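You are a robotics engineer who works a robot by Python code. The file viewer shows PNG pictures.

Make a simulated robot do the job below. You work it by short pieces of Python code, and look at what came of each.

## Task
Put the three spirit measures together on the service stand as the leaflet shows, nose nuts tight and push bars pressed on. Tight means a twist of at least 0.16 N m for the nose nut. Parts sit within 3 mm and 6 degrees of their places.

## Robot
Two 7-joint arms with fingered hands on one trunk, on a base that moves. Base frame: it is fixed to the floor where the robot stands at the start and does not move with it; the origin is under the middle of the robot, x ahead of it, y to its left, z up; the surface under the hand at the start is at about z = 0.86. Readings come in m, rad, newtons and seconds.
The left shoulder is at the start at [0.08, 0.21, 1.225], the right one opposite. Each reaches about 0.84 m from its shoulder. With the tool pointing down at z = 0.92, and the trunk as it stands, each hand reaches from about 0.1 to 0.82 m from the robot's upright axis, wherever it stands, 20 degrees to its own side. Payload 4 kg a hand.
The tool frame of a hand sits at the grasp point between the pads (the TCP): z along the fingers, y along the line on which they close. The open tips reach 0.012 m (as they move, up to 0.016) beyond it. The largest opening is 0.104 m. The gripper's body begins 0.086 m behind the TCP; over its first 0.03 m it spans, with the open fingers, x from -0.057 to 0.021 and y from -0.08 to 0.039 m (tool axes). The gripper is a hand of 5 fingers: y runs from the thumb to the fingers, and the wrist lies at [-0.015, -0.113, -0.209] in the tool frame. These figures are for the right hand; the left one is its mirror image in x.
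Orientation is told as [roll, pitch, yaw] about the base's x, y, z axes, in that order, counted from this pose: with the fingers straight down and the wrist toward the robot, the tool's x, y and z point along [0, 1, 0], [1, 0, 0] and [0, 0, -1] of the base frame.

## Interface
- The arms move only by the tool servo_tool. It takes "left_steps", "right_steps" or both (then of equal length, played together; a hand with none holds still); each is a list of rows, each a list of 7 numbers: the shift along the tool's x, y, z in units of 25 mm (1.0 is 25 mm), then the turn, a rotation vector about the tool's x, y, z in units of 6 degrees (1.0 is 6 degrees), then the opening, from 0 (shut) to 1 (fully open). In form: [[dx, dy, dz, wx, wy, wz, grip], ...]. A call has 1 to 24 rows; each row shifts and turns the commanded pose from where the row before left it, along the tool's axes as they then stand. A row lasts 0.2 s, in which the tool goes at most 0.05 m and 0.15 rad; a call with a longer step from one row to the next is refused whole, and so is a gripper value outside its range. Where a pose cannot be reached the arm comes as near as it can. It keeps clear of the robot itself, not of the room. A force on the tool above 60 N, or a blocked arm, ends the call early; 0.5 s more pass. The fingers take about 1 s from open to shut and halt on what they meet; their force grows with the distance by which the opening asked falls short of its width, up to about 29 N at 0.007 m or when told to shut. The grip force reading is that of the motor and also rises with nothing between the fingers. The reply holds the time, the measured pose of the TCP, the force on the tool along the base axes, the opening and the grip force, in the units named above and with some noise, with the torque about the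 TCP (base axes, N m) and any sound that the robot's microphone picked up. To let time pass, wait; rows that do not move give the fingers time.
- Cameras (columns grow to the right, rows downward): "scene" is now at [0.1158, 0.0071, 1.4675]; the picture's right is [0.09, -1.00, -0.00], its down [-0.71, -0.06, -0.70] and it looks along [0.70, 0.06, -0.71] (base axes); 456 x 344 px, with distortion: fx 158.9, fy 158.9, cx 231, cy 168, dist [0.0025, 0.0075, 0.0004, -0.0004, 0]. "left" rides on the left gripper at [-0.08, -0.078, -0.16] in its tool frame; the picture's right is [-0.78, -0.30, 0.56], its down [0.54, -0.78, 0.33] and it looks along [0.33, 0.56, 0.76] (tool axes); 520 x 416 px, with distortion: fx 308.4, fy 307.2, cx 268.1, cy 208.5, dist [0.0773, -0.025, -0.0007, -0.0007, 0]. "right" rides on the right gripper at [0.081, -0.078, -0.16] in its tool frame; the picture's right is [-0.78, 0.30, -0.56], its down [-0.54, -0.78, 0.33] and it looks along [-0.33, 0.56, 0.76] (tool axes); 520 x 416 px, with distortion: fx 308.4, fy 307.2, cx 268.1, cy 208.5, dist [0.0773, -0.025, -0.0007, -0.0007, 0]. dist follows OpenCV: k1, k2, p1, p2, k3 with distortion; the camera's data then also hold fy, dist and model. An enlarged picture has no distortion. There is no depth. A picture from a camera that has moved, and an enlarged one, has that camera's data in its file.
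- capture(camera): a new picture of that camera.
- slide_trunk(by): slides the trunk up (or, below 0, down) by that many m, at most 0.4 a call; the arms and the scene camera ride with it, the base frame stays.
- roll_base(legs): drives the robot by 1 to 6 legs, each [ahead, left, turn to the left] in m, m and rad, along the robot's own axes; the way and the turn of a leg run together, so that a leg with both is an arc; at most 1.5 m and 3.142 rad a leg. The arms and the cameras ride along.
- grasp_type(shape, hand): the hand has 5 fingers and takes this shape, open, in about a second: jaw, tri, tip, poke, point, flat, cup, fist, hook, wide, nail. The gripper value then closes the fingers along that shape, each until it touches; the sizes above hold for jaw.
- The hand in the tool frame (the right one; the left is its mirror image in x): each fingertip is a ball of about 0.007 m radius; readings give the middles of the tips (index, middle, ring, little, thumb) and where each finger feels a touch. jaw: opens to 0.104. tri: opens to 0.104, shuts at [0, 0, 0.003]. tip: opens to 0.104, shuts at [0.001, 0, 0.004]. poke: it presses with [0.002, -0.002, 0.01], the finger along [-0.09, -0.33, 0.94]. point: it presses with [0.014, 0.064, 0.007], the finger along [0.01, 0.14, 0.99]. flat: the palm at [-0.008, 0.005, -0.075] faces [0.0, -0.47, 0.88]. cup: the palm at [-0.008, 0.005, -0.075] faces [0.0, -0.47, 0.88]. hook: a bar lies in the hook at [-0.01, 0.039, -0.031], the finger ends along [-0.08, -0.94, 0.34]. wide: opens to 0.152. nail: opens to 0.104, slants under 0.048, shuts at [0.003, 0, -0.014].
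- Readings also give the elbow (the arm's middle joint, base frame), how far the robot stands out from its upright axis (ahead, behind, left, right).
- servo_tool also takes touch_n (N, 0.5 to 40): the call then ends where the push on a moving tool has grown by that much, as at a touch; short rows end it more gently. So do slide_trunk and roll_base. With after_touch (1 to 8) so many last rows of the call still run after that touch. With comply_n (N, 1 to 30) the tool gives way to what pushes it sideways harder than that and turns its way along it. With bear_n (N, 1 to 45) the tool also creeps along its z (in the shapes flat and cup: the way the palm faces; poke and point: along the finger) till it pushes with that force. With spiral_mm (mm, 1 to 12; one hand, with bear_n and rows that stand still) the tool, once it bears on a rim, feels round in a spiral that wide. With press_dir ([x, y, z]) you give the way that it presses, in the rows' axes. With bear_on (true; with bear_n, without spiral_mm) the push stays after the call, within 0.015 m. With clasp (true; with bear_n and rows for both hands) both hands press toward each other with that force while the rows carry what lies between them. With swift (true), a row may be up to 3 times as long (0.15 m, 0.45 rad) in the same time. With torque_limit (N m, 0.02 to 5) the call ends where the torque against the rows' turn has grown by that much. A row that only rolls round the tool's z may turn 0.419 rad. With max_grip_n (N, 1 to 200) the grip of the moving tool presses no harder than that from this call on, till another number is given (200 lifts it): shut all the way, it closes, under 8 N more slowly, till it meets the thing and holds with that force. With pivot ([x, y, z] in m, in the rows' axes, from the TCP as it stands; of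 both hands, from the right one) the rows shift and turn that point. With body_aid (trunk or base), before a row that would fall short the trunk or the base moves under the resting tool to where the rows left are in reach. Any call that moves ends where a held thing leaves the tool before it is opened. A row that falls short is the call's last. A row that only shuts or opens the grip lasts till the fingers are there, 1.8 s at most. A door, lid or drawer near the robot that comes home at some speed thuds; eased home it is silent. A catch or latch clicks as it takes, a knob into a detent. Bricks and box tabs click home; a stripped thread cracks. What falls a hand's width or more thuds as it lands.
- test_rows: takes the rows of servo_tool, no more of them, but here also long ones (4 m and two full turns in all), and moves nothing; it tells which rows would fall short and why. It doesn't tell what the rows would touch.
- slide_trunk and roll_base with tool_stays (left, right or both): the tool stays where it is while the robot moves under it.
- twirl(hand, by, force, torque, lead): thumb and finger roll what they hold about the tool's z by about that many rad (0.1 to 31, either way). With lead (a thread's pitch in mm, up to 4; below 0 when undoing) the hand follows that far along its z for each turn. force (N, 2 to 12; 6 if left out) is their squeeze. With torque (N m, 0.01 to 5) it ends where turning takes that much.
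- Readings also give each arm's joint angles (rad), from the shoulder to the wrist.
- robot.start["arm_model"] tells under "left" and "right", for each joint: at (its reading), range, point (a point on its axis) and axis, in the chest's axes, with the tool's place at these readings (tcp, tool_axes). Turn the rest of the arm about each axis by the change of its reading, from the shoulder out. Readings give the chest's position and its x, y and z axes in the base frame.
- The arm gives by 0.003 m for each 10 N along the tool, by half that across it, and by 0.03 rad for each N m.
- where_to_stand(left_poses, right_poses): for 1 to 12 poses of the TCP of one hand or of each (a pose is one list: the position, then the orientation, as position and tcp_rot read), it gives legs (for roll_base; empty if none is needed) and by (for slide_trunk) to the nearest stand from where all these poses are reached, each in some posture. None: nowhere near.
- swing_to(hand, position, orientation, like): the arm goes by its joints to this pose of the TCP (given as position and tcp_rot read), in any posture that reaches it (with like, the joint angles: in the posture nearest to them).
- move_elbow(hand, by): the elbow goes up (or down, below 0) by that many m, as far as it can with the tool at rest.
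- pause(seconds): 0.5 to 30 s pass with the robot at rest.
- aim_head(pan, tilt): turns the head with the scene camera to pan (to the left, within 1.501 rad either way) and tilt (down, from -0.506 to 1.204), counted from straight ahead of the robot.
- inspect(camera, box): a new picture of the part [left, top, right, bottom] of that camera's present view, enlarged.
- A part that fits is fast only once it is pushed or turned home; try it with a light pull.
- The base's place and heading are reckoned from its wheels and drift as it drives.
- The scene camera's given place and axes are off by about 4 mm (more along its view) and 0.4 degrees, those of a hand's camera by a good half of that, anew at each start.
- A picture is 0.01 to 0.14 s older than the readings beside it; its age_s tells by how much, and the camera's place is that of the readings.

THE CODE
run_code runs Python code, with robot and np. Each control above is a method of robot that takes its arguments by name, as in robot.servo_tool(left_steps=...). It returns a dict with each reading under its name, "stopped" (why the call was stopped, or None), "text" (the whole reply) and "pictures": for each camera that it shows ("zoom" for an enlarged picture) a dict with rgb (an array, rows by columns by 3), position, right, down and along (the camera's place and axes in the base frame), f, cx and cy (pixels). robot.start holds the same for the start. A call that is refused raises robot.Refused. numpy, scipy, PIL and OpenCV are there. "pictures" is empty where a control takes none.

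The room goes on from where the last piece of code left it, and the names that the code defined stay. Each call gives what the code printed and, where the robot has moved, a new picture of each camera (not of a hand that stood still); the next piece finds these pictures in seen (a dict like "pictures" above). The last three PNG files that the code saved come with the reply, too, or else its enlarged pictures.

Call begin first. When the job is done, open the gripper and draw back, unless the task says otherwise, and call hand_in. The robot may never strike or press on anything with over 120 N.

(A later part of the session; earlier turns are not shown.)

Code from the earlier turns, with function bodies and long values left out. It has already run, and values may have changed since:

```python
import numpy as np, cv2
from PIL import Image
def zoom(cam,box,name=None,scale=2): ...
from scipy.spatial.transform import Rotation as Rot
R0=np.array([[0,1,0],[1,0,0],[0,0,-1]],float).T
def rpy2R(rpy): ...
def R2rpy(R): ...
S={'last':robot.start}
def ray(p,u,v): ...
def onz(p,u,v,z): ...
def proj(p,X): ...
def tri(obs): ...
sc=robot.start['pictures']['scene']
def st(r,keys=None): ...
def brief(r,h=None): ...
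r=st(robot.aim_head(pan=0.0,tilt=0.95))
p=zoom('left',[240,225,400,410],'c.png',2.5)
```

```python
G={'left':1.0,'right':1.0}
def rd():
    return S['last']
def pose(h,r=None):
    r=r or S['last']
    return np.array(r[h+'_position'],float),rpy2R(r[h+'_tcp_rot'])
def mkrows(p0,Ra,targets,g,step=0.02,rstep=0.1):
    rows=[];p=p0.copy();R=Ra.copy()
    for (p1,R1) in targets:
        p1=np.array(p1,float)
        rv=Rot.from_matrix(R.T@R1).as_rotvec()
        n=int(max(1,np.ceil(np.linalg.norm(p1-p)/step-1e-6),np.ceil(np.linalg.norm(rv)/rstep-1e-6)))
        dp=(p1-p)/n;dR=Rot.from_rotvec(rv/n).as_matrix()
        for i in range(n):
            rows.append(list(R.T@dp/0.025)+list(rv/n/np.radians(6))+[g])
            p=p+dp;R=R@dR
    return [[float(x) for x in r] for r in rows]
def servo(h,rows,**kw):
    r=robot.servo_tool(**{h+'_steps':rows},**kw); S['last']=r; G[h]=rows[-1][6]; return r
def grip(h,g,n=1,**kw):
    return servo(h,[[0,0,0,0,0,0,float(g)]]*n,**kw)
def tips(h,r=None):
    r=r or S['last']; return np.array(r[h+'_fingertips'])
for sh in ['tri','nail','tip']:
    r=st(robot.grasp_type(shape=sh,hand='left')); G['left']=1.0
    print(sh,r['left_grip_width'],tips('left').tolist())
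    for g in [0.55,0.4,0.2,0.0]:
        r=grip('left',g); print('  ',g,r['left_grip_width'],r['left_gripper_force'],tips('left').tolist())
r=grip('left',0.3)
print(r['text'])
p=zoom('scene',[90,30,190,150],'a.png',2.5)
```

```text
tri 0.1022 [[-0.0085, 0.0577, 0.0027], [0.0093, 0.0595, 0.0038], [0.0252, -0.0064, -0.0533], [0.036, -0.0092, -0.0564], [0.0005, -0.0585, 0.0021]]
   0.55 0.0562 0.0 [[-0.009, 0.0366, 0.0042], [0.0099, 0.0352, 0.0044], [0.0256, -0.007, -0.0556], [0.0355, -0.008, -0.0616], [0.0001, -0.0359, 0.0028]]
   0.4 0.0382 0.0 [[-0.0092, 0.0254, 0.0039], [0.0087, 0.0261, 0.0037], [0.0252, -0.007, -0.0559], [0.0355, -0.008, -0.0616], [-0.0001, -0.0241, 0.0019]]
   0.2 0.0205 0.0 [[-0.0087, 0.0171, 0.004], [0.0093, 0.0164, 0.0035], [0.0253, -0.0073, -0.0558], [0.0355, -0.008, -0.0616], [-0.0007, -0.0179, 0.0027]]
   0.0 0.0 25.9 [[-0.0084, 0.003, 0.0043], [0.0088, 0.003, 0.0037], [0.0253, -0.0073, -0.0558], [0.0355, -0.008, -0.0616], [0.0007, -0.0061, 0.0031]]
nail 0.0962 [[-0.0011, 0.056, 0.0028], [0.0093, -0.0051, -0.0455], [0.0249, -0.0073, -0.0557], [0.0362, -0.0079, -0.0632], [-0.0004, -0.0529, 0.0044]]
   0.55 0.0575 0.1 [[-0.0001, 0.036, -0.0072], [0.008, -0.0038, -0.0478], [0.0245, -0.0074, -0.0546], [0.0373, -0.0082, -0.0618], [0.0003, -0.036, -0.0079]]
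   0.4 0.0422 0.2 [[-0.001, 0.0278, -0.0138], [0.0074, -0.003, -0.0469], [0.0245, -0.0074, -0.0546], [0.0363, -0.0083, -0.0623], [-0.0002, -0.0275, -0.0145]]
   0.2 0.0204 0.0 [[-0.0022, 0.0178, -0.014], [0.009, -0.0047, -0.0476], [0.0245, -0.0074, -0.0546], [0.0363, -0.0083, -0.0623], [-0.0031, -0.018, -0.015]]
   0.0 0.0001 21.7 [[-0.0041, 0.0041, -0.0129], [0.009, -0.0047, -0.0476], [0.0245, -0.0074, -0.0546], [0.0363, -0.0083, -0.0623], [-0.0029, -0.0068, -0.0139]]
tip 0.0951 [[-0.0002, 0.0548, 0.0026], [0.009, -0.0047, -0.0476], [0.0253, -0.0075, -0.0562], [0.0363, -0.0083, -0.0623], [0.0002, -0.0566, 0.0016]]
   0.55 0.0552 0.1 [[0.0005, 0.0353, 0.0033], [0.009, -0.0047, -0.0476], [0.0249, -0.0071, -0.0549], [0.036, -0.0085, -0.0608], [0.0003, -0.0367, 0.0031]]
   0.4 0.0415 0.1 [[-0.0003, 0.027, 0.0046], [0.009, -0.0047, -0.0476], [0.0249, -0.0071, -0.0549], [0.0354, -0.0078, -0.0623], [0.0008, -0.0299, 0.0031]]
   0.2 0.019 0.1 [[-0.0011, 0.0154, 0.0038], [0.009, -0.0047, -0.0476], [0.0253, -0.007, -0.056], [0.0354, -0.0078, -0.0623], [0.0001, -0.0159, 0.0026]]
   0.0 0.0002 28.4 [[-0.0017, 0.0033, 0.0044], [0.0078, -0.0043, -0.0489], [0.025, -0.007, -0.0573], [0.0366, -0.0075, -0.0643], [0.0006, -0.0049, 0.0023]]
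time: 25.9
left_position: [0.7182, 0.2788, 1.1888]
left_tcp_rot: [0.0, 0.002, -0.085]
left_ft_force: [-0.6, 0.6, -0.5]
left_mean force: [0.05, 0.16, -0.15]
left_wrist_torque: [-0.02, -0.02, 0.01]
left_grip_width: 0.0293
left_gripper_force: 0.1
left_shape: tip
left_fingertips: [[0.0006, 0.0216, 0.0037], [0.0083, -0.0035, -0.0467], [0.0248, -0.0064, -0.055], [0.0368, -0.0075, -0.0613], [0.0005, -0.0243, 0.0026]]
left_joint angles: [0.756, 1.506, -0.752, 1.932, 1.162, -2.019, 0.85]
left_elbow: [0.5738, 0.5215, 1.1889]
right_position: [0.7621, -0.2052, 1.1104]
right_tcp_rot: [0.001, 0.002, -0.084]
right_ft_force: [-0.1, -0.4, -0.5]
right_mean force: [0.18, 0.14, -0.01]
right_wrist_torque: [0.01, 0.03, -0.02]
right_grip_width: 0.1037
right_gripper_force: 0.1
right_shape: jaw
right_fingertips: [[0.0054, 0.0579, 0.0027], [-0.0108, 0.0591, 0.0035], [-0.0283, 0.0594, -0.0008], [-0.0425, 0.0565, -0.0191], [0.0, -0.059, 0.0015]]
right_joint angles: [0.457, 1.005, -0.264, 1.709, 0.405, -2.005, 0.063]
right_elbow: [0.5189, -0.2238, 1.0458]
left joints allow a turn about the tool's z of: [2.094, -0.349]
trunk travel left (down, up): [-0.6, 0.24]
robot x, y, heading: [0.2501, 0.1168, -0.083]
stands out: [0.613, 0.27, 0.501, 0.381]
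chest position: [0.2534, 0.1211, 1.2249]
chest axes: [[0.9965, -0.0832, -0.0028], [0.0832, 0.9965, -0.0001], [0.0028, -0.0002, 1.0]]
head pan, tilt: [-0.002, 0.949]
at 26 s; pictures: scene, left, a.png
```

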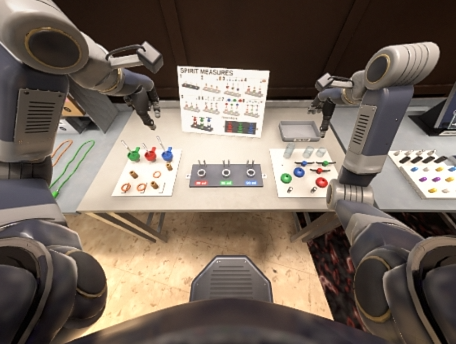

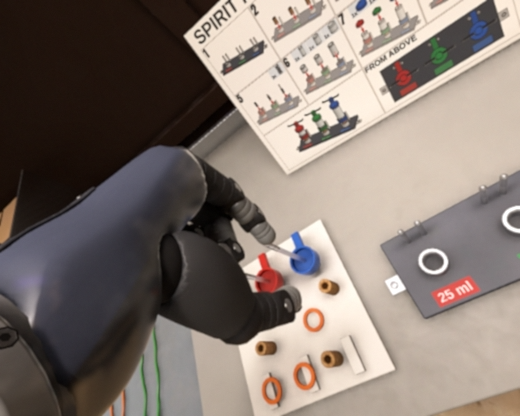

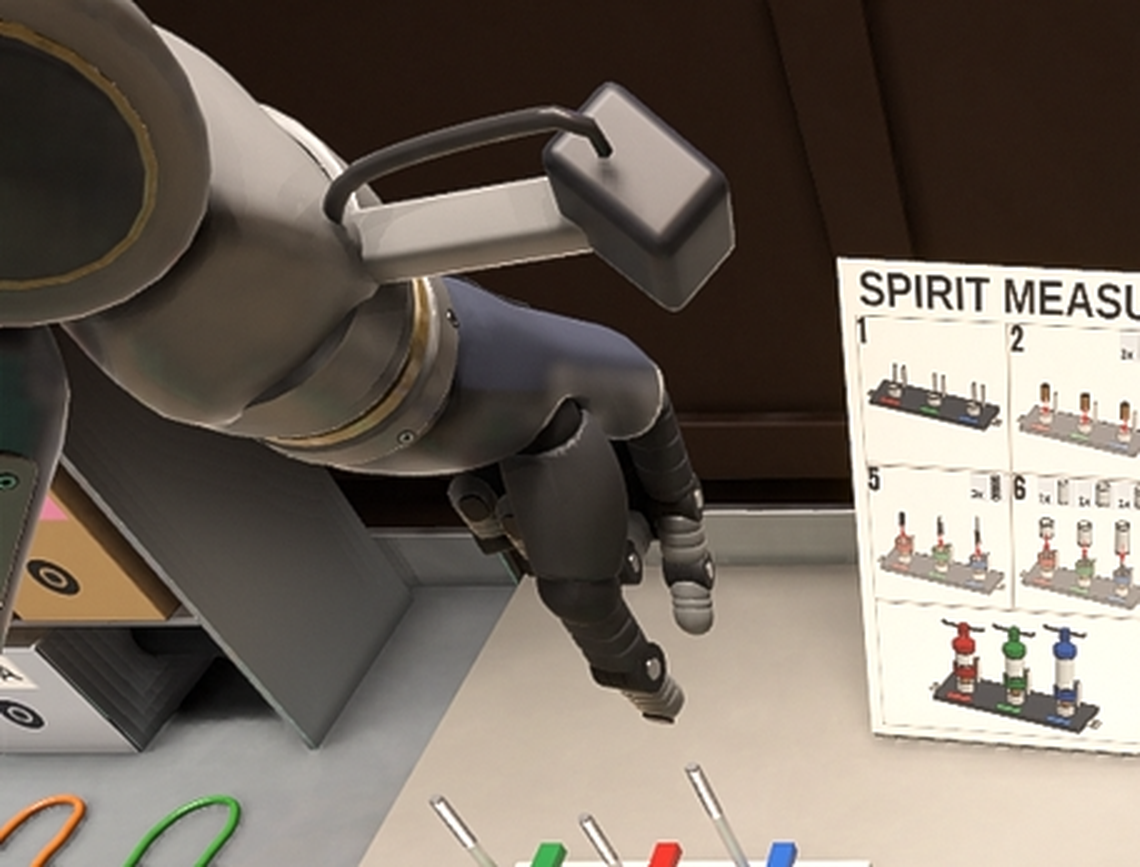

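```python
PSI=-0.085
def Rz(a): return Rot.from_euler('z',a).as_matrix()
def ori(h,yaw=0,tilt=0,pitch=0):
    # degrees; tilt>0 leans the hand to its little-finger side; pitch>0 lays the wrist back (about tool x)
    s=1 if h=='left' else -1
    return Rz(PSI+np.radians(yaw))@R0@Rot.from_euler('y',-s*np.radians(tilt)).as_matrix()@Rot.from_euler('x',-np.radians(pitch)).as_matrix()
def upd():
    r=robot.pause(seconds=0.5); S['last']=r; return r
def move(h,p,R=None,g=None,step=0.025,rstep=0.1,via=None,check=True,settle=0,**kw):
    p0,Ra=pose(h)
    if R is None: R=Ra
    if g is None: g=G[h]
    tg=[(np.array(v[0],float),v[1] if v[1] is not None else R) for v in (via or [])]+[(np.array(p,float),R)]
    rows=mkrows(p0,Ra,tg,g,step,rstep)
    r=None
    for i in range(0,len(rows),24):
        ch=rows[i:i+24]
        if check:
            t=robot.test_rows(**{h+'_steps':ch})
            if not ok_test(t):
                print('TEST:',t['text']); raise RuntimeError('would fall short')
        r=servo(h,ch,**kw)
        if r['stopped']: print('STOPPED',r['stopped']); return r
    for k in range(settle):
        p0,Ra=pose(h)
        if np.linalg.norm(p0-p)<0.0003 and Rot.from_matrix(Ra.T@R).magnitude()<0.004: break
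        r=servo(h,mkrows(p0,Ra,[(p,R)],g)+[[0,0,0,0,0,0,g]])
    return r
print(ori('left',0,30)@[0,0,-1],ori('right',0,30)@[0,0,-1],ori('left',0,0,20)@[0,0,-1])
r=st(robot.slide_trunk(by=0.06)); brief(r)
t=robot.test_rows(right_steps=[[0,-1,0,0,0,0,1]]); print(t)
t=robot.test_rows(right_steps=[[0,20,0,0,0,0,1]]); print(t)
r=st(robot.grasp_type(shape='tip',hand='right')); G['right']=1.0
for i in range(4):
    r=servo('right',[[0,0,0,0,0,0,0.3]]); print(r['right_position'],r['right_tcp_rot'])
for i in range(3):
    r=servo('right',[[0,-1,0,0,0,0,0.3]]); print(r['right_position'],r['right_tcp_rot'],r['time'])
for i in range(3):
    r=upd(); print(r['right_position'],r['right_tcp_rot'])
print(r['text'])
```

```text
[0.0424 0.4982 0.866 ] [-0.0424 -0.4982  0.866 ] [-0.3408  0.029   0.9397]
left p=[0.7177 0.2787 1.2466] rpy=[ 0.     0.002 -0.083] F=[0.3, -0.4, 0.8] T=[0.0, 0.02, 0.01] w=0.0294 gf=0.1
right p=[ 0.7615 -0.2046  1.1693] rpy=[-0.001  0.002 -0.084] F=[-0.2, 0.4, -0.2] T=[0.0, 0.01, 0.0] w=0.1037 gf=0.1
{'stopped': None, 'text': 'every row is in reach\nright fingertips at the last pose, as now bent (base frame): [[0.794, -0.203, 1.168], [0.794, -0.22, 1.167], [0.792, -0.237, 1.171], [0.789, -0.251, 1.189], [0.677, -0.199, 1.169]]', 'every row is in reach': '', 'right fingertips at the last pose, as now bent (base frame)': [[0.794, -0.203, 1.168], [0.794, -0.22, 1.167], [0.792, -0.237, 1.171], [0.789, -0.251, 1.189], [0.677, -0.199, 1.169]], 'pictures': {}}
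{'stopped': None, 'text': 'right hand would fall short: row 1 (row 1: joint 4 at its end (1 is at the shoulder); short by 0.257 m and 0.0 rad; no clear posture reaches the last pose from here; it does with the base 0.3 m ahead and 0.0 to the left; with body_aid the robot looks for a place from which the rows are in reach)\nright fingertips at the last pose, as now bent (base frame): [[1.317, -0.246, 1.167], [1.317, -0.263, 1.166], [1.315, -0.28, 1.17], [1.312, -0.295, 1.189], [1.2, -0.243, 1.168]]', 'right hand would fall short': 'row 1 (row 1: joint 4 at its end (1 is at the shoulder); short by 0.257 m and 0.0 rad; no clear posture reaches the last pose from here; it does with the base 0.3 m ahead and 0.0 to the left; with body_aid the robot looks for a place from which the rows are in reach)', 'right fingertips at the last pose, as now bent (base frame)': [[1.317, -0.246, 1.167], [1.317, -0.263, 1.166], [1.315, -0.28, 1.17], [1.312, -0.295, 1.189], [1.2, -0.243, 1.168]], 'pictures': {}}
[0.7606, -0.2068, 1.1714] [-0.001, 0.002, -0.084]
[0.7606, -0.2068, 1.1714] [0.001, 0.002, -0.084]
[0.7606, -0.2068, 1.1714] [0.001, 0.002, -0.084]
[0.7606, -0.2068, 1.1714] [0.001, 0.002, -0.084]
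[0.7374, -0.2041, 1.1708] [-0.001, 0.002, -0.084] 32.4
[0.7119, -0.2017, 1.171] [0.001, 0.002, -0.084] 33.3
[0.685, -0.2005, 1.1707] [0.003, -0.001, -0.084] 33.9
[0.6846, -0.2009, 1.1706] [0.004, 0.002, -0.082]
[0.6851, -0.2009, 1.1704] [0.004, 0.002, -0.082]
[0.6851, -0.2009, 1.1704] [0.004, 0.002, -0.082]
time: 35.4
left_position: [0.7168, 0.2786, 1.2485]
left_tcp_rot: [0.0, 0.002, -0.085]
left_ft_force: [1.0, 0.1, -0.3]
left_mean force: [0.51, 0.43, -0.13]
left_wrist_torque: [0.03, 0.03, 0.0]
left_grip_width: 0.0294
left_gripper_force: 0.0
left_shape: tip
left_fingertips: [[0.0006, 0.0216, 0.0037], [0.0083, -0.0035, -0.0467], [0.0248, -0.0064, -0.055], [0.0368, -0.0075, -0.0613], [0.0005, -0.0243, 0.0026]]
left_joint angles: [0.759, 1.51, -0.757, 1.934, 1.164, -2.014, 0.852]
left_elbow: [0.5752, 0.518, 1.2533]
right_position: [0.6851, -0.2009, 1.1704]
right_tcp_rot: [0.004, 0.002, -0.082]
right_ft_force: [0.4, 0.1, -0.3]
right_mean force: [-0.41, -0.34, -0.11]
right_wrist_torque: [-0.03, -0.01, -0.02]
right_grip_width: 0.0307
right_gripper_force: 0.1
right_shape: tip
right_fingertips: [[0.0, 0.0221, 0.0039], [-0.0086, -0.0046, -0.0468], [-0.0254, -0.0072, -0.055], [-0.0373, -0.0081, -0.0613], [-0.0003, -0.0226, 0.0023]]
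right_joint angles: [0.853, 1.049, -0.609, 1.988, 0.815, -2.021, 0.372]
right_elbow: [0.4545, -0.3069, 1.1216]
trunk travel left (down, up): [-0.66, 0.18]
robot x, y, heading: [0.2501, 0.1168, -0.083]
stands out: [0.508, 0.27, 0.502, 0.481]
chest position: [0.2547, 0.1203, 1.2856]
chest axes: [[0.9965, -0.0832, -0.0025], [0.0832, 0.9965, 0.0001], [0.0025, -0.0003, 1.0]]
head pan, tilt: [-0.002, 0.949]
at 35 s; pictures: scene, right, left
```

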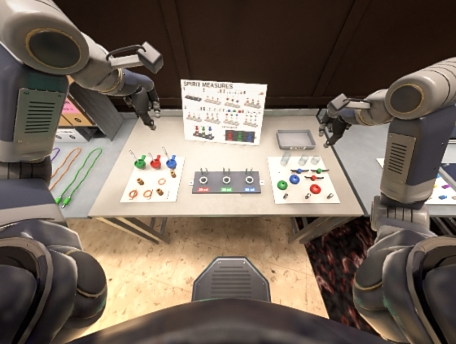

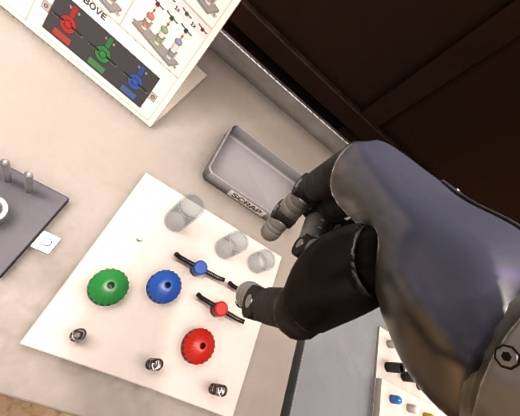

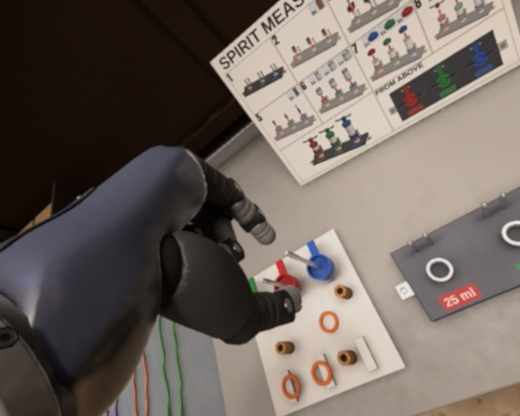

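```python
def ok_test(t): return 'every row is in reach' in t['text']
# nominal camera mounts from the start readings
CAM={}
for h in ['left','right']:
    p0,Ra=pose(h,robot.start); pc=robot.start['pictures'][h]
    CAM[h]=dict(t=Ra.T@(pc['position']-p0),R=Ra.T@np.stack([pc['right'],pc['down'],pc['along']],1))
    print(h,CAM[h])
def viewpos(h,R,X,uv,dist):
    d=np.array([(uv[0]-268.1)/308.4,(uv[1]-208.5)/307.2,1]);d/=np.linalg.norm(d)
    return np.array(X)-R@(CAM[h]['t']+dist*CAM[h]['R']@d)
def can(h,p,R,via=None):
    p0,Ra=pose(h)
    tg=[(np.array(v[0],float),v[1]) for v in (via or [])]+[(np.array(p,float),R)]
    rows=mkrows(p0,Ra,tg,G[h],0.05,0.15)
    if len(rows)>24: rows=mkrows(p0,Ra,tg,G[h],0.1,0.3)
    t=robot.test_rows(**{h+'_steps':rows})
    return ok_test(t),t['text'].split('\n')[0]
SC=np.array([0.735,0.095,0.875])
for yaw,tilt,pitch in [(0,0,0),(30,0,0),(60,0,0),(0,30,0),(30,30,0),(60,30,0),(30,0,25),(0,0,25),(60,0,25),(-20,0,10),(90,0,10),(30,45,10)]:
    R=ori('right',yaw,tilt,pitch); p=viewpos('right',R,SC,(160,200),0.36)
    print(yaw,tilt,pitch,p,can('right',p,R))
```

```text
left {'t': array([-0.0794, -0.0779, -0.1614]), 'R': array([[-0.7761,  0.5339,  0.3356],
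       [-0.2957, -0.7782,  0.5541],
       [ 0.557 ,  0.3308,  0.7618]])}
right {'t': array([ 0.0815, -0.077 , -0.1613]), 'R': array([[-0.7764, -0.535 , -0.333 ],
       [ 0.2964, -0.7765,  0.556 ],
       [-0.5561,  0.3329,  0.7615]])}
0 0 0 [0.6459 0.0365 1.0353] (True, 'every row is in reach')
30 0 0 [ 0.6871 -0.0002  1.0353] (True, 'every row is in reach')
60 0 0 [ 0.7411 -0.0114  1.0353] (True, 'every row is in reach')
0 30 0 [ 0.6399 -0.0346  0.9809] (True, 'every row is in reach')
30 30 0 [ 0.7174 -0.0648  0.9809] (True, 'every row is in reach')
60 30 0 [ 0.7997 -0.0522  0.9809] (True, 'every row is in reach')
30 0 25 [ 0.6329 -0.0256  0.9849] (True, 'every row is in reach')
0 0 25 [0.5862 0.0416 0.9849] (True, 'every row is in reach')
60 0 25 [ 0.7069 -0.0606  0.9849] (True, 'every row is in reach')
-20 0 10 [0.6072 0.0817 1.0184] (True, 'every row is in reach')
90 0 10 [ 0.7912 -0.0206  1.0184] (True, 'every row is in reach')
30 45 10 [ 0.6979 -0.0858  0.9298] (True, 'every row is in reach')
at 35 s; pictures: scene
```

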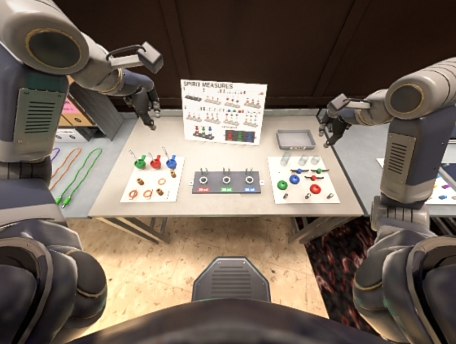

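```python
R=ori('right',0,0,0); p=viewpos('right',R,SC,(160,200),0.36)
r=move('right',p,R); r=upd(); brief(r,'right')
c=robot.capture(camera='right'); print(c.keys())
p=zoom('right',[40,100,290,300],'a.png',2.2); PA=p
p=zoom('scene',[186,156,266,200],'b.png',2.5); PB=p
```

```text
right p=[0.6464 0.038  1.0348] rpy=[ 0.002  0.002 -0.082] F=[0.1, -0.3, 0.0] T=[-0.03, -0.04, -0.01] w=0.0307 gf=0.1
  left_mean force: [0.2, -0.25, 0.22]
  right_mean force: [0.0, -0.09, -0.23]
dict_keys(['stopped', 'text', 'taken', 'pictures'])
at 39 s; pictures: scene, right, a.png, b.png
```

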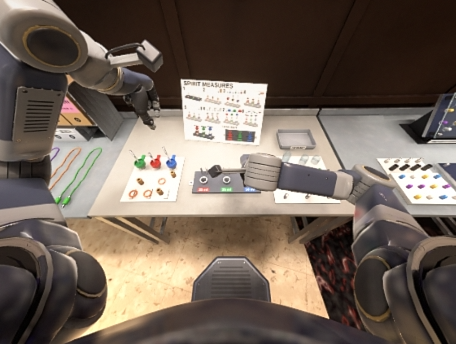

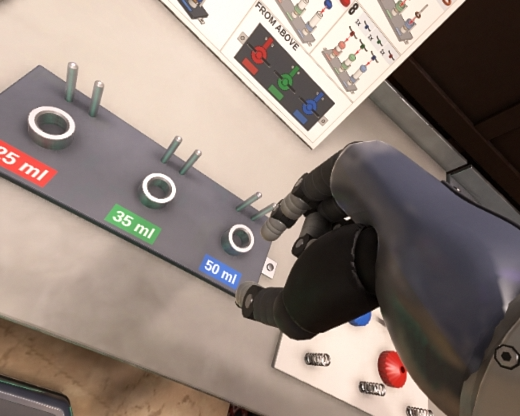

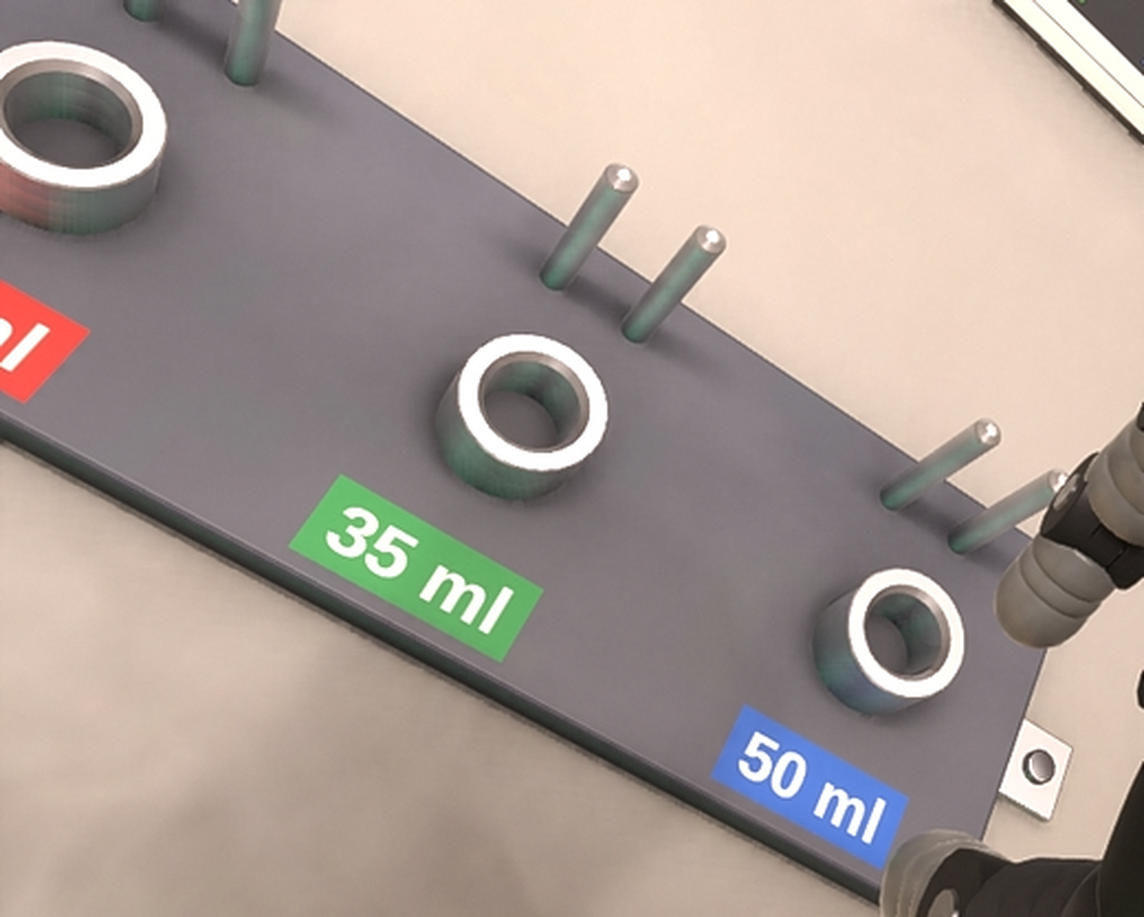

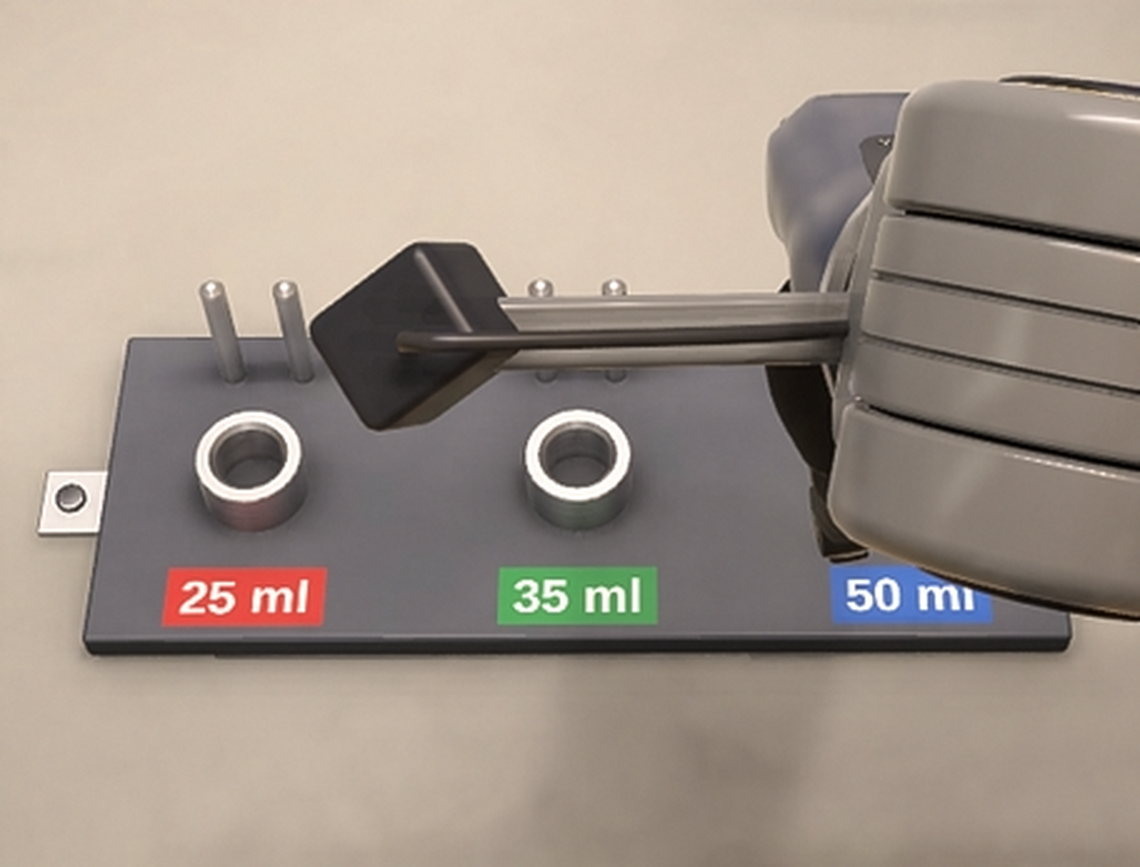

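```python
from scipy import ndimage as ndi
from scipy.optimize import least_squares
SZ={'left':(520,416),'right':(520,416),'scene':(456,344)}
def cap(cam): return robot.capture(camera=cam)['pictures'][cam]
def zoomat(cam,X,size,name=None,scale=2,full=None):
    f=full or cap(cam)
    uv=proj(f,X); d=(np.array(X)-f['position'])@f['along']
    W,H=SZ[cam]
    dd=np.linalg.norm(np.array(X)-f['position'])
    hh=max(size*f['f']/d*(dd/d)**0.5,H/6.0)/2; hh=min(hh,H/2); hw=hh*W/H
    if d<0 or not(0<uv[0]<W and 0<uv[1]<H): return None
    u=np.clip(uv[0],hw,W-hw);v=np.clip(uv[1],hh,H-hh)
    return zoom(cam,[u-hw,v-hh,u+hw,v+hh],name,scale)
def chroma(rgb,col):
    a=rgb.astype(float);r,g,b=a[...,0],a[...,1],a[...,2]
    return {'r':r-(g+b)/2,'g':g-(r+b)/2,'b':b-(r+g)/2}[col]
def labelcorners(p,X,col):
    ch=ndi.gaussian_filter(chroma(p['rgb'],col),0.8)
    ex=Rz(PSI)@[1,0,0];ey=Rz(PSI)@[0,1,0]
    pred=proj(p,[X+a*0.009*ex+b*0.022*ey for a,b in [(1,1),(1,-1),(-1,-1),(-1,1)]])
    m=np.zeros(ch.shape,np.uint8);cv2.fillConvexPoly(m,pred.astype(np.int32),1)
    if m.sum()<100: return None
    hi=np.percentile(ch[m>0],80);lo=np.median(ch)
    if hi-lo<20: return None
    mask=ndi.binary_fill_holes(ch>(hi+lo)/2)
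    lab,n=ndi.label(mask); k=np.argmax([(m[lab==i+1]).sum() for i in range(n)])+1
    cnt=max(cv2.findContours((lab==k).astype(np.uint8),cv2.RETR_EXTERNAL,cv2.CHAIN_APPROX_NONE)[0],key=len)
    hull=cv2.convexHull(cnt);q=cv2.approxPolyDP(hull,0.03*cv2.arcLength(hull,True),True)[:,0].astype(float)
    if len(q)!=4: return None
    if q.min()<4 or q[:,0].max()>ch.shape[1]-5 or q[:,1].max()>ch.shape[0]-5: return None
    sh=q.mean(0)-pred.mean(0)
    q=np.array([q[np.argmin(np.linalg.norm(q-sh-c,axis=1))] for c in pred])
    lines=[]
    for i in range(4):
        a,b=q[i],q[(i+1)%4];t=(b-a)/np.linalg.norm(b-a);nn=np.array([t[1],-t[0]])
        if nn@(a-q.mean(0))<0: nn=-nn
        pts=[]
        for s in np.linspace(0.1,0.9,30):
            c=a+s*(b-a);ss=np.arange(-7,7.01,0.25)
            pr=ndi.map_coordinates(ch,[c[1]+ss*nn[1],c[0]+ss*nn[0]],order=1,mode='nearest')
            th=(pr.max()+pr[-4:].mean())/2;j=np.where(pr>th)[0]
            if len(j)==0 or j[-1]>=len(ss)-1: continue
            j=j[-1];pts.append(c+nn*(ss[j]+0.25*(pr[j]-th)/(pr[j]-pr[j+1])))
        pts=np.array(pts)
        if len(pts)<20: return None
        mu=pts.mean(0);v=np.linalg.svd(pts-mu)[2][1]
        if np.std((pts-mu)@v)>0.7: return None
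        lines.append((v,v@mu))
    return np.array([np.linalg.solve(np.array([lines[i-1][0],lines[i][0]]),[lines[i-1][1],lines[i][1]]) for i in range(4)])
f=cap('right')
LAB={'g':onz(f,133,224,0.872),'b':onz(f,220,271,0.872)}; LAB['r']=2*LAB['g']-LAB['b']; print(LAB)
OBS=[]
def observe(cam):
    f=cap(cam);got=''
    for c in 'rgb':
        p=zoomat(cam,LAB[c],0.062,full=f)
        if p is None: continue
        q=labelcorners(p,LAB[c],c)
        if q is not None:
            OBS.append(dict(cam=cam,c=c,q=q,p={a:b for a,b in p.items() if a!='rgb'},view=len(VIEWS)));got+=c
    VIEWS.append(dict(cam=cam,full=f,r={k:v for k,v in S['last'].items() if k!='pictures'}))
    return got
VIEWS=[]
print(observe('right'))
for o in OBS: print(o['c'],[onz(o['p'],*q,0.872)[:2] for q in o['q']])
for yaw,tilt,pitch,uv,d in [(30,0,0,(150,250),.38),(60,0,0,(150,150),.38),(90,0,10,(170,200),.36),(60,30,0,(150,200),.40),(30,30,0,(120,120),.40),(0,30,0,(180,280),.42),(0,0,25,(150,200),.38),(30,0,25,(250,90),.42),(-20,0,10,(140,330),.42),(20,10,0,(170,200),.30)]:
    R=ori('right',yaw,tilt,pitch); p=viewpos('right',R,LAB['g']+[0.01,0,0],uv,d)
    ok,t=can('right',p,R)
    if not ok or p[2]<0.975: print('skip',yaw,tilt,pitch,p,t); continue
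    r=move('right',p,R); r=upd(); print(yaw,tilt,pitch,p,observe('right'))
    if r['stopped']: break
```

```text
{'g': array([0.6973, 0.1082, 0.872 ]), 'b': array([0.6895, 0.0032, 0.872 ]), 'r': array([0.7051, 0.2132, 0.872 ])}
gb
g [array([0.7095, 0.1314]), array([0.7056, 0.0812]), array([0.6855, 0.0828]), array([0.6895, 0.1329])]
b [array([0.7012, 0.0261]), array([ 0.6973, -0.0239]), array([ 0.6772, -0.0223]), array([0.6811, 0.0277])]
30 0 0 [0.6879 0.0511 1.0696] rgb
60 0 0 [ 0.7192 -0.0576  1.029 ] rgb
90 0 10 [ 0.7544 -0.0109  1.0115] rgb
60 30 0 [ 0.7863 -0.0641  1.0076] rgb
skip 30 30 0 [ 0.6654 -0.1448  0.9396] every row is in reach
0 30 0 [0.6609 0.0057 1.0785] rg
0 0 25 [0.5457 0.0476 0.9991] rgb
skip 30 0 25 [ 0.4846 -0.0512  0.8558] right hand would fall short: row 1, 2, 3, 4 (row 1: joint 3, 6 at its end (1 is at the shoulder); short by 0.008 m and 0.017 rad; another posture of the arm reaches the last pose; with body_aid the robot looks for a place from which the rows are in reach)
-20 0 10 [0.6958 0.1129 1.1219] gb
skip 20 10 0 [0.6688 0.0167 0.964 ] every row is in reach
at 57 s; pictures: scene, right, 133_zoom.png, 134_zoom.png, 135_zoom.png
```

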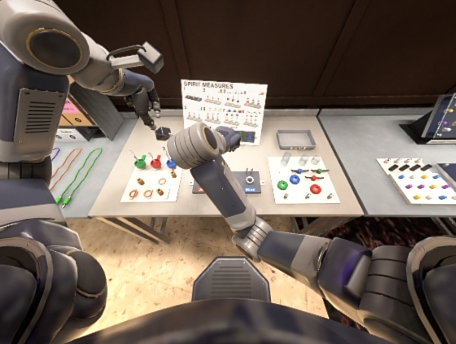

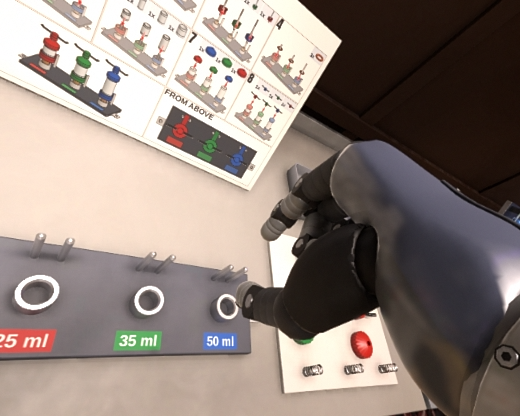

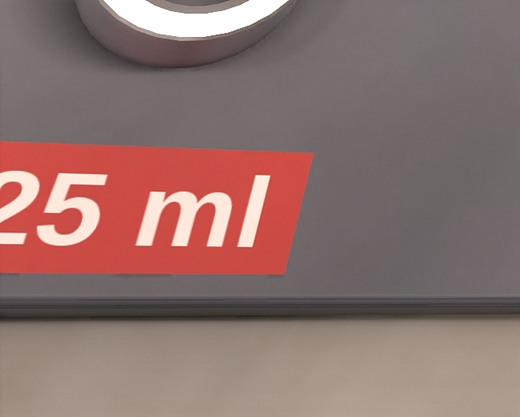

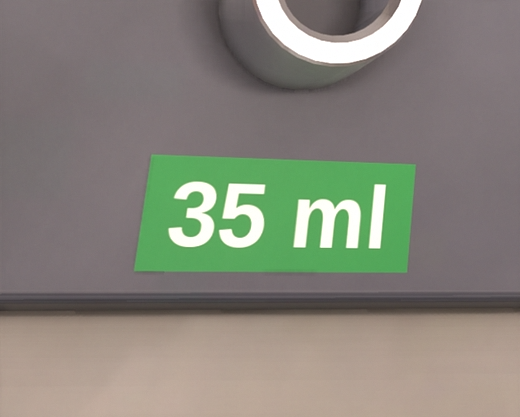

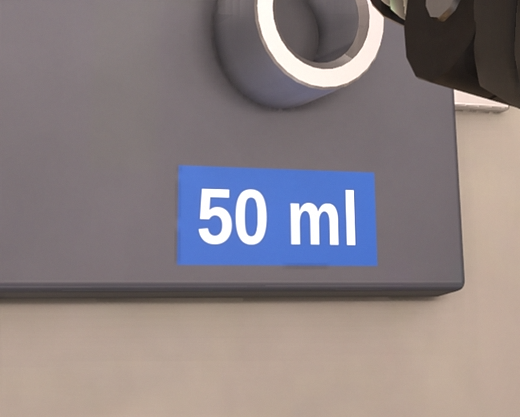

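```python
def upright(p):
    # rotate a picture so that the world's up is up
    up=np.array([0,0,1.0]);a=np.degrees(np.arctan2(up@p['right'],-(up@p['down'])))
    return Image.fromarray(p['rgb']).rotate(a,resample=Image.BICUBIC,expand=True)
p=zoom('right',[140,70,280,190],'a.png',2.4)
p=zoom('right',[0,10,140,125],'b.png',2.4)
p=zoom('right',[165,20,310,150],'c.png',2.4)
def corr(p,cam,x):
    # apply a mount correction (camera frame): x[:3] shift, x[3:] rotation vector
    Rc=np.stack([p['right'],p['down'],p['along']],1)
    u,_,vt=np.linalg.svd(Rc);Rc=u@vt
    q=dict(p);q['position']=np.array(p['position'])+Rc@x[:3]
    Rn=Rc@Rot.from_rotvec(x[3:]).as_matrix()
    q['right'],q['down'],q['along']=Rn[:,0],Rn[:,1],Rn[:,2]
    return q
def labpts(s,c):
    # s: x,y,z,psi,pitch(spacing),halfw,halfh
    ex=Rz(s[3])@[1,0,0];ey=Rz(s[3])@[0,1,0]
    X=s[:3]+{'r':1,'g':0,'b':-1}[c]*s[4]*ey
    return np.array([X+a*s[6]*ex+b*s[5]*ey for a,b in [(1,1),(1,-1),(-1,-1),(-1,1)]])
def fit(cams):
    def res(x):
        o=[]
        for ob in OBS:
            if ob['cam'] not in cams: continue
            k=cams.index(ob['cam']);p=corr(ob['p'],ob['cam'],x[7+6*k:13+6*k])
            X=labpts(x[:7],ob['c']);d=np.linalg.norm(X[0]-p['position'])
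            o.append(((proj(p,X)-ob['q'])/p['f']*d*1000).ravel())
        for k in range(len(cams)): o.append(np.r_[x[7+6*k:10+6*k]/0.003,x[10+6*k:13+6*k]/0.006]*0.3)
        return np.concatenate(o)
    x0=np.r_[0.697,0.108,0.872,-0.08,0.105,0.025,0.01,np.zeros(6*len(cams))]
    s=least_squares(res,x0,x_scale=0.001);rr=res(s.x)
    print('rms mm',np.sqrt((res(x0)**2).mean()),np.sqrt((rr**2).mean()));print(s.x[:7]);print(s.x[7:].reshape(-1,6)*1000)
    i=0
    for ob in OBS:
        if ob['cam'] in cams: print(ob['cam'],ob['view'],ob['c'],rr[i:i+8].reshape(4,2).mean(0).round(2),end=' | ');i+=8
    return s.x
x=fit(['right'])
```

```text
rms mm 3.0807338340387163 0.7437732542486701
[ 0.6934  0.1044  0.8725 -0.0833  0.1044  0.0249  0.0099]
[[-1.5928  4.372   2.0147 -0.6141  2.4852  5.3289]]
right 0 g [0.79 0.91] | right 0 b [0.94 0.83] | right 1 r [-1.9 -0.3] | right 1 g [-1.46 -0.28] | right 1 b [-1.11 -0.23] | right 2 r [-1.07  0.02] | right 2 g [-1.12  0.02] | right 2 b [-1.18  0.24] | right 3 r [0.66 0.64] | right 3 g [0.75 0.45] | right 3 b [0.9  0.32] | right 4 r [0.88 0.74] | right 4 g [0.7  0.37] | right 4 b [ 0.53 -0.01] | right 5 r [ 0.08 -0.36] | right 5 g [ 0.14 -0.35] | right 6 r [ 0.96 -0.72] | right 6 g [ 0.44 -1.12] | right 6 b [ 0.28 -1.3 ] | right 7 g [-0.01  0.01] | right 7 b [-0.05  0.18] |
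at 57 s; pictures: a.png, b.png, c.png
```

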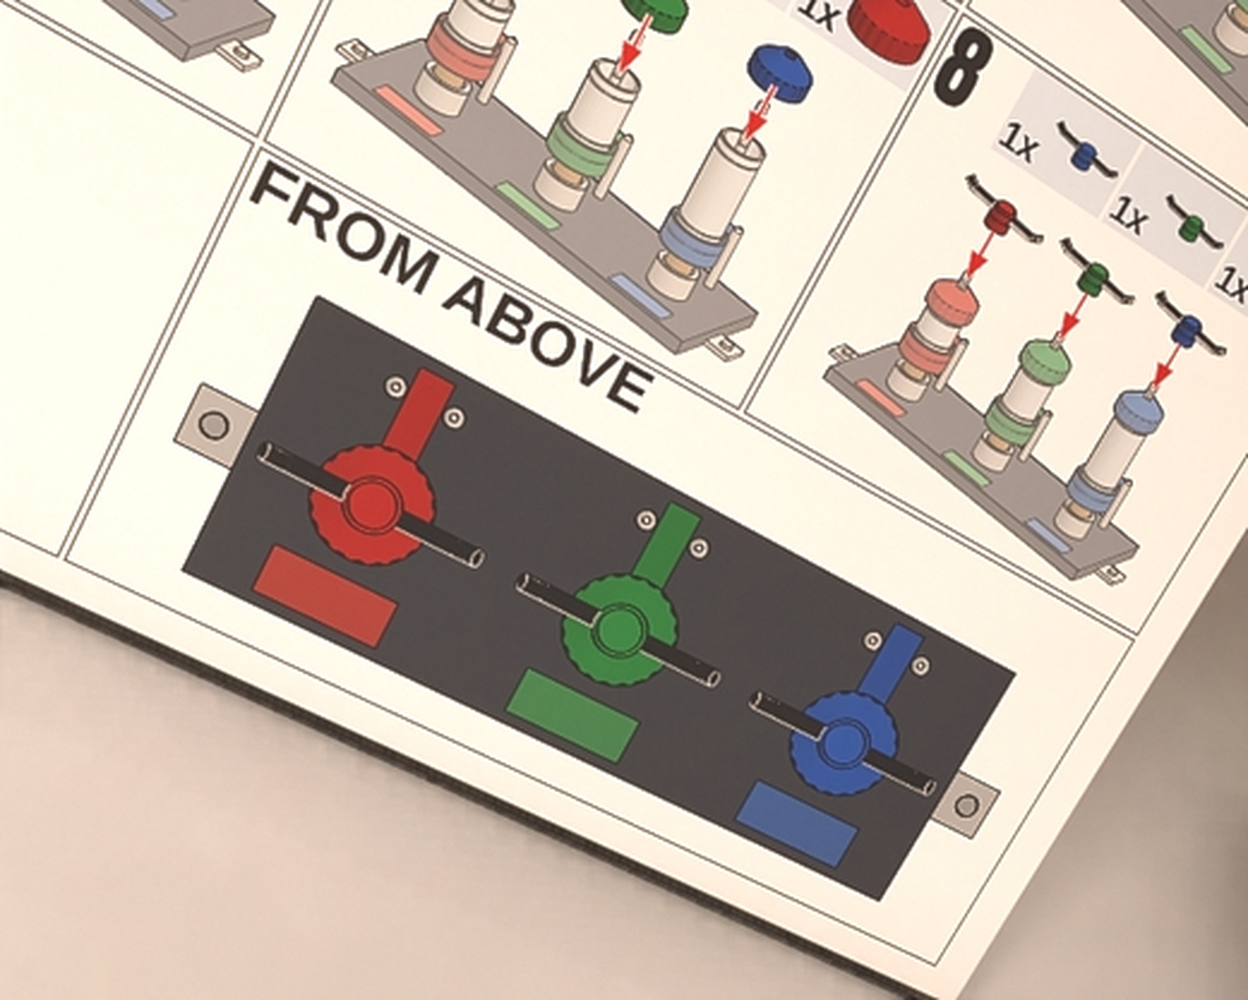

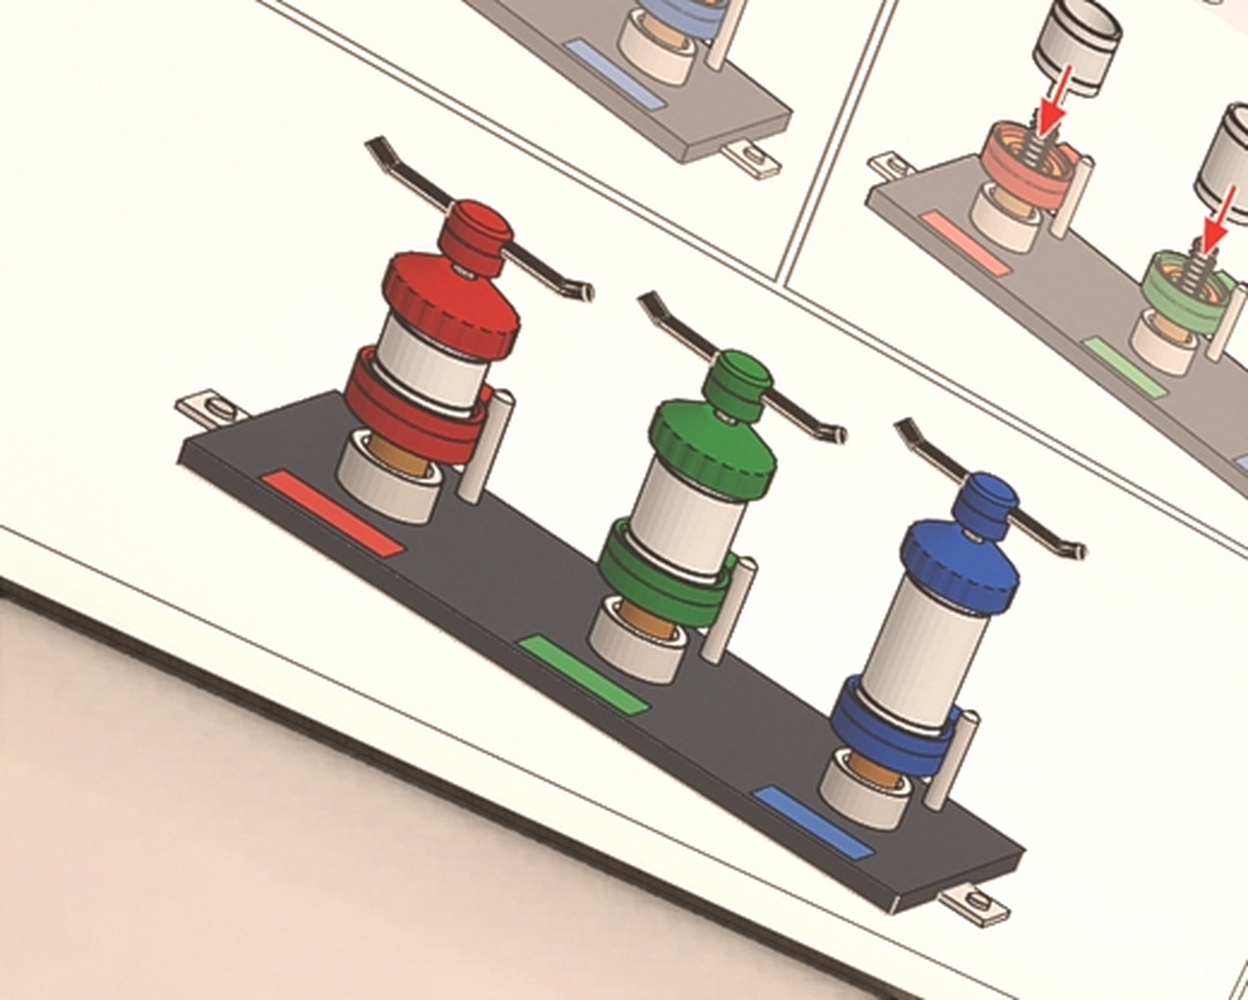

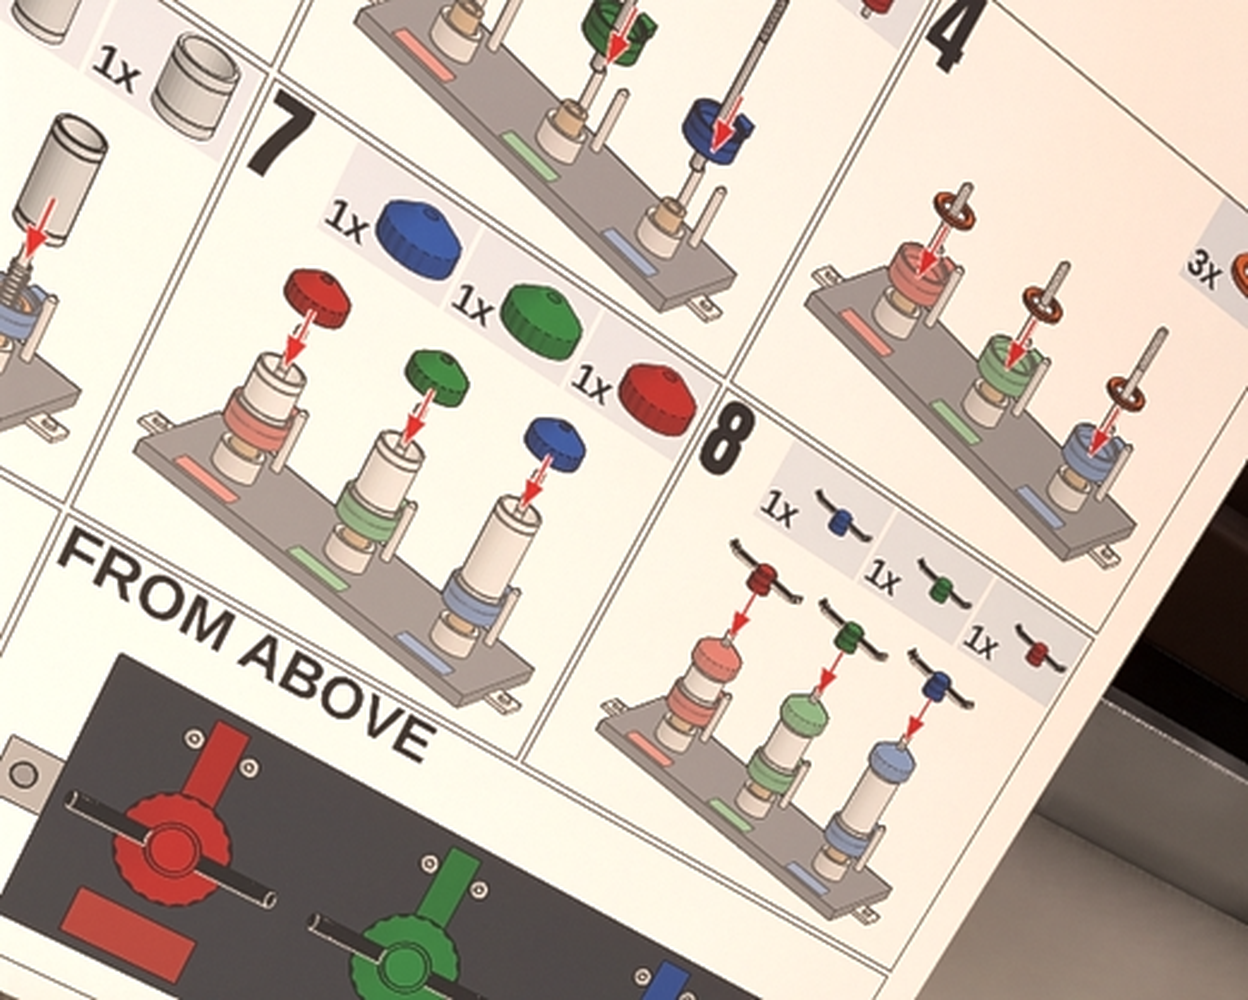

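```python
PARK={'right':(np.array([0.66,-0.22,1.10]),ori('right',20,0,10)),'left':(np.array([0.70,0.42,1.12]),ori('left',-20,0,10))}
r=move('right',*PARK['right']); brief(r,'right')
for yaw,tilt,pitch,uv,d in [(0,0,0,(360,200),.40),(-30,0,0,(370,250),.38),(-60,0,0,(370,150),.38),(-90,0,10,(350,200),.36),(-60,30,0,(370,200),.40),(-30,30,0,(400,170),.42),(0,30,0,(340,280),.42),(0,0,25,(370,200),.38),(-40,0,20,(400,300),.36),(-20,0,0,(360,200),.32)]:
    R=ori('left',yaw,tilt,pitch); p=viewpos('left',R,LAB['g']+[0.01,0,0],uv,d)
    ok,t=can('left',p,R)
    if not ok or p[2]<0.975: print('skip',yaw,tilt,pitch,p,t); continue
    r=move('left',p,R); r=upd(); print(yaw,tilt,pitch,p,observe('left'))
    if r['stopped']: break
x=fit(['right','left'])
```

```text
right p=[ 0.6599 -0.2214  1.0996] rpy=[-0.001 -0.173  0.269] F=[0.3, 1.0, -0.5] T=[-0.03, 0.01, 0.02] w=0.0307 gf=0.0
  right joints allow a turn about the tool's z of: [4.363, -3.316]
0 0 0 [0.6025 0.1624 1.0626] rgb
-30 0 0 [0.6824 0.1563 1.0651] rgb
-60 0 0 [0.7283 0.2692 1.0241] rgb
-90 0 10 [0.7568 0.2244 1.005 ] rgb
-60 30 0 [0.7943 0.2635 1.0127] rgb
-30 30 0 [0.7162 0.3372 0.9989] rgb
0 30 0 [0.6712 0.1965 1.0828] gb
0 0 25 [0.5524 0.1778 0.992 ] rgb
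-40 0 20 [0.691  0.1632 1.0551] gb
-20 0 0 [0.6642 0.1854 0.9922] gb
rms mm 4.167789552377414 0.6570229375641613
[ 0.6934  0.1045  0.8716 -0.0843  0.1047  0.0249  0.01  ]
[[-2.6002  5.1938  1.7198  0.4828  4.7798  6.1495]
 [ 0.8008  1.8574  1.334  -1.6808 -0.1288  2.7828]]
right 0 g [0.78 0.72] | right 0 b [0.96 0.73] | right 1 r [-1.99 -0.7 ] | right 1 g [-1.49 -0.54] | right 1 b [-1.08 -0.35] | right 2 r [-1.08  0.12] | right 2 g [-1.1   0.04] | right 2 b [-1.14  0.29] | right 3 r [0.56 0.79] | right 3 g [0.74 0.49] | right 3 b [0.89 0.35] | right 4 r [1.26 0.9 ] | right 4 g [1.14 0.51] | right 4 b [1.07 0.19] | right 5 r [ 0.11 -0.41] | right 5 g [ 0.38 -0.4 ] | right 6 r [ 0.36 -0.71] | right 6 g [ 0.13 -0.94] | right 6 b [ 0.11 -1.02] | right 7 g [-0.23 -0.09] | right 7 b [-0.14  0.13] | left 8 r [-0.81 -0.06] | left 8 g [-1.26  0.04] | left 8 b [-2.02  0.3 ] | left 9 r [-0.07 -0.57] | left 9 g [-0.17 -0.39] | left 9 b [-0.21 -0.28] | left 10 r [-0.17  0.14] | left 10 g [-0.15  0.13] | left 10 b [-0.15  0.1 ] | left 11 r [-0.57 -0.2 ] | left 11 g [-0.75 -0.25] | left 11 b [-0.92 -0.28] | left 12 r [0.6  0.11] | left 12 g [ 0.75 -0.08] | left 12 b [ 0.91 -0.22] | left 13 r [ 0.52 -0.4 ] | left 13 g [ 0.47 -0.23] | left 13 b [0.45 0.02] | left 14 g [0.54 0.15] | left 14 b [0.3 0.1] | left 15 r [0.3  0.85] | left 15 g [0.4  0.87] | left 15 b [0.58 0.96] | left 16 g [ 0.11 -0.01] | left 16 b [-0.02  0.03] | left 17 g [ 0.68 -0.62] | left 17 b [ 0.64 -0.38] |
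at 86 s; pictures: scene, right, left, 220_zoom.png, 221_zoom.png, 222_zoom.png
```

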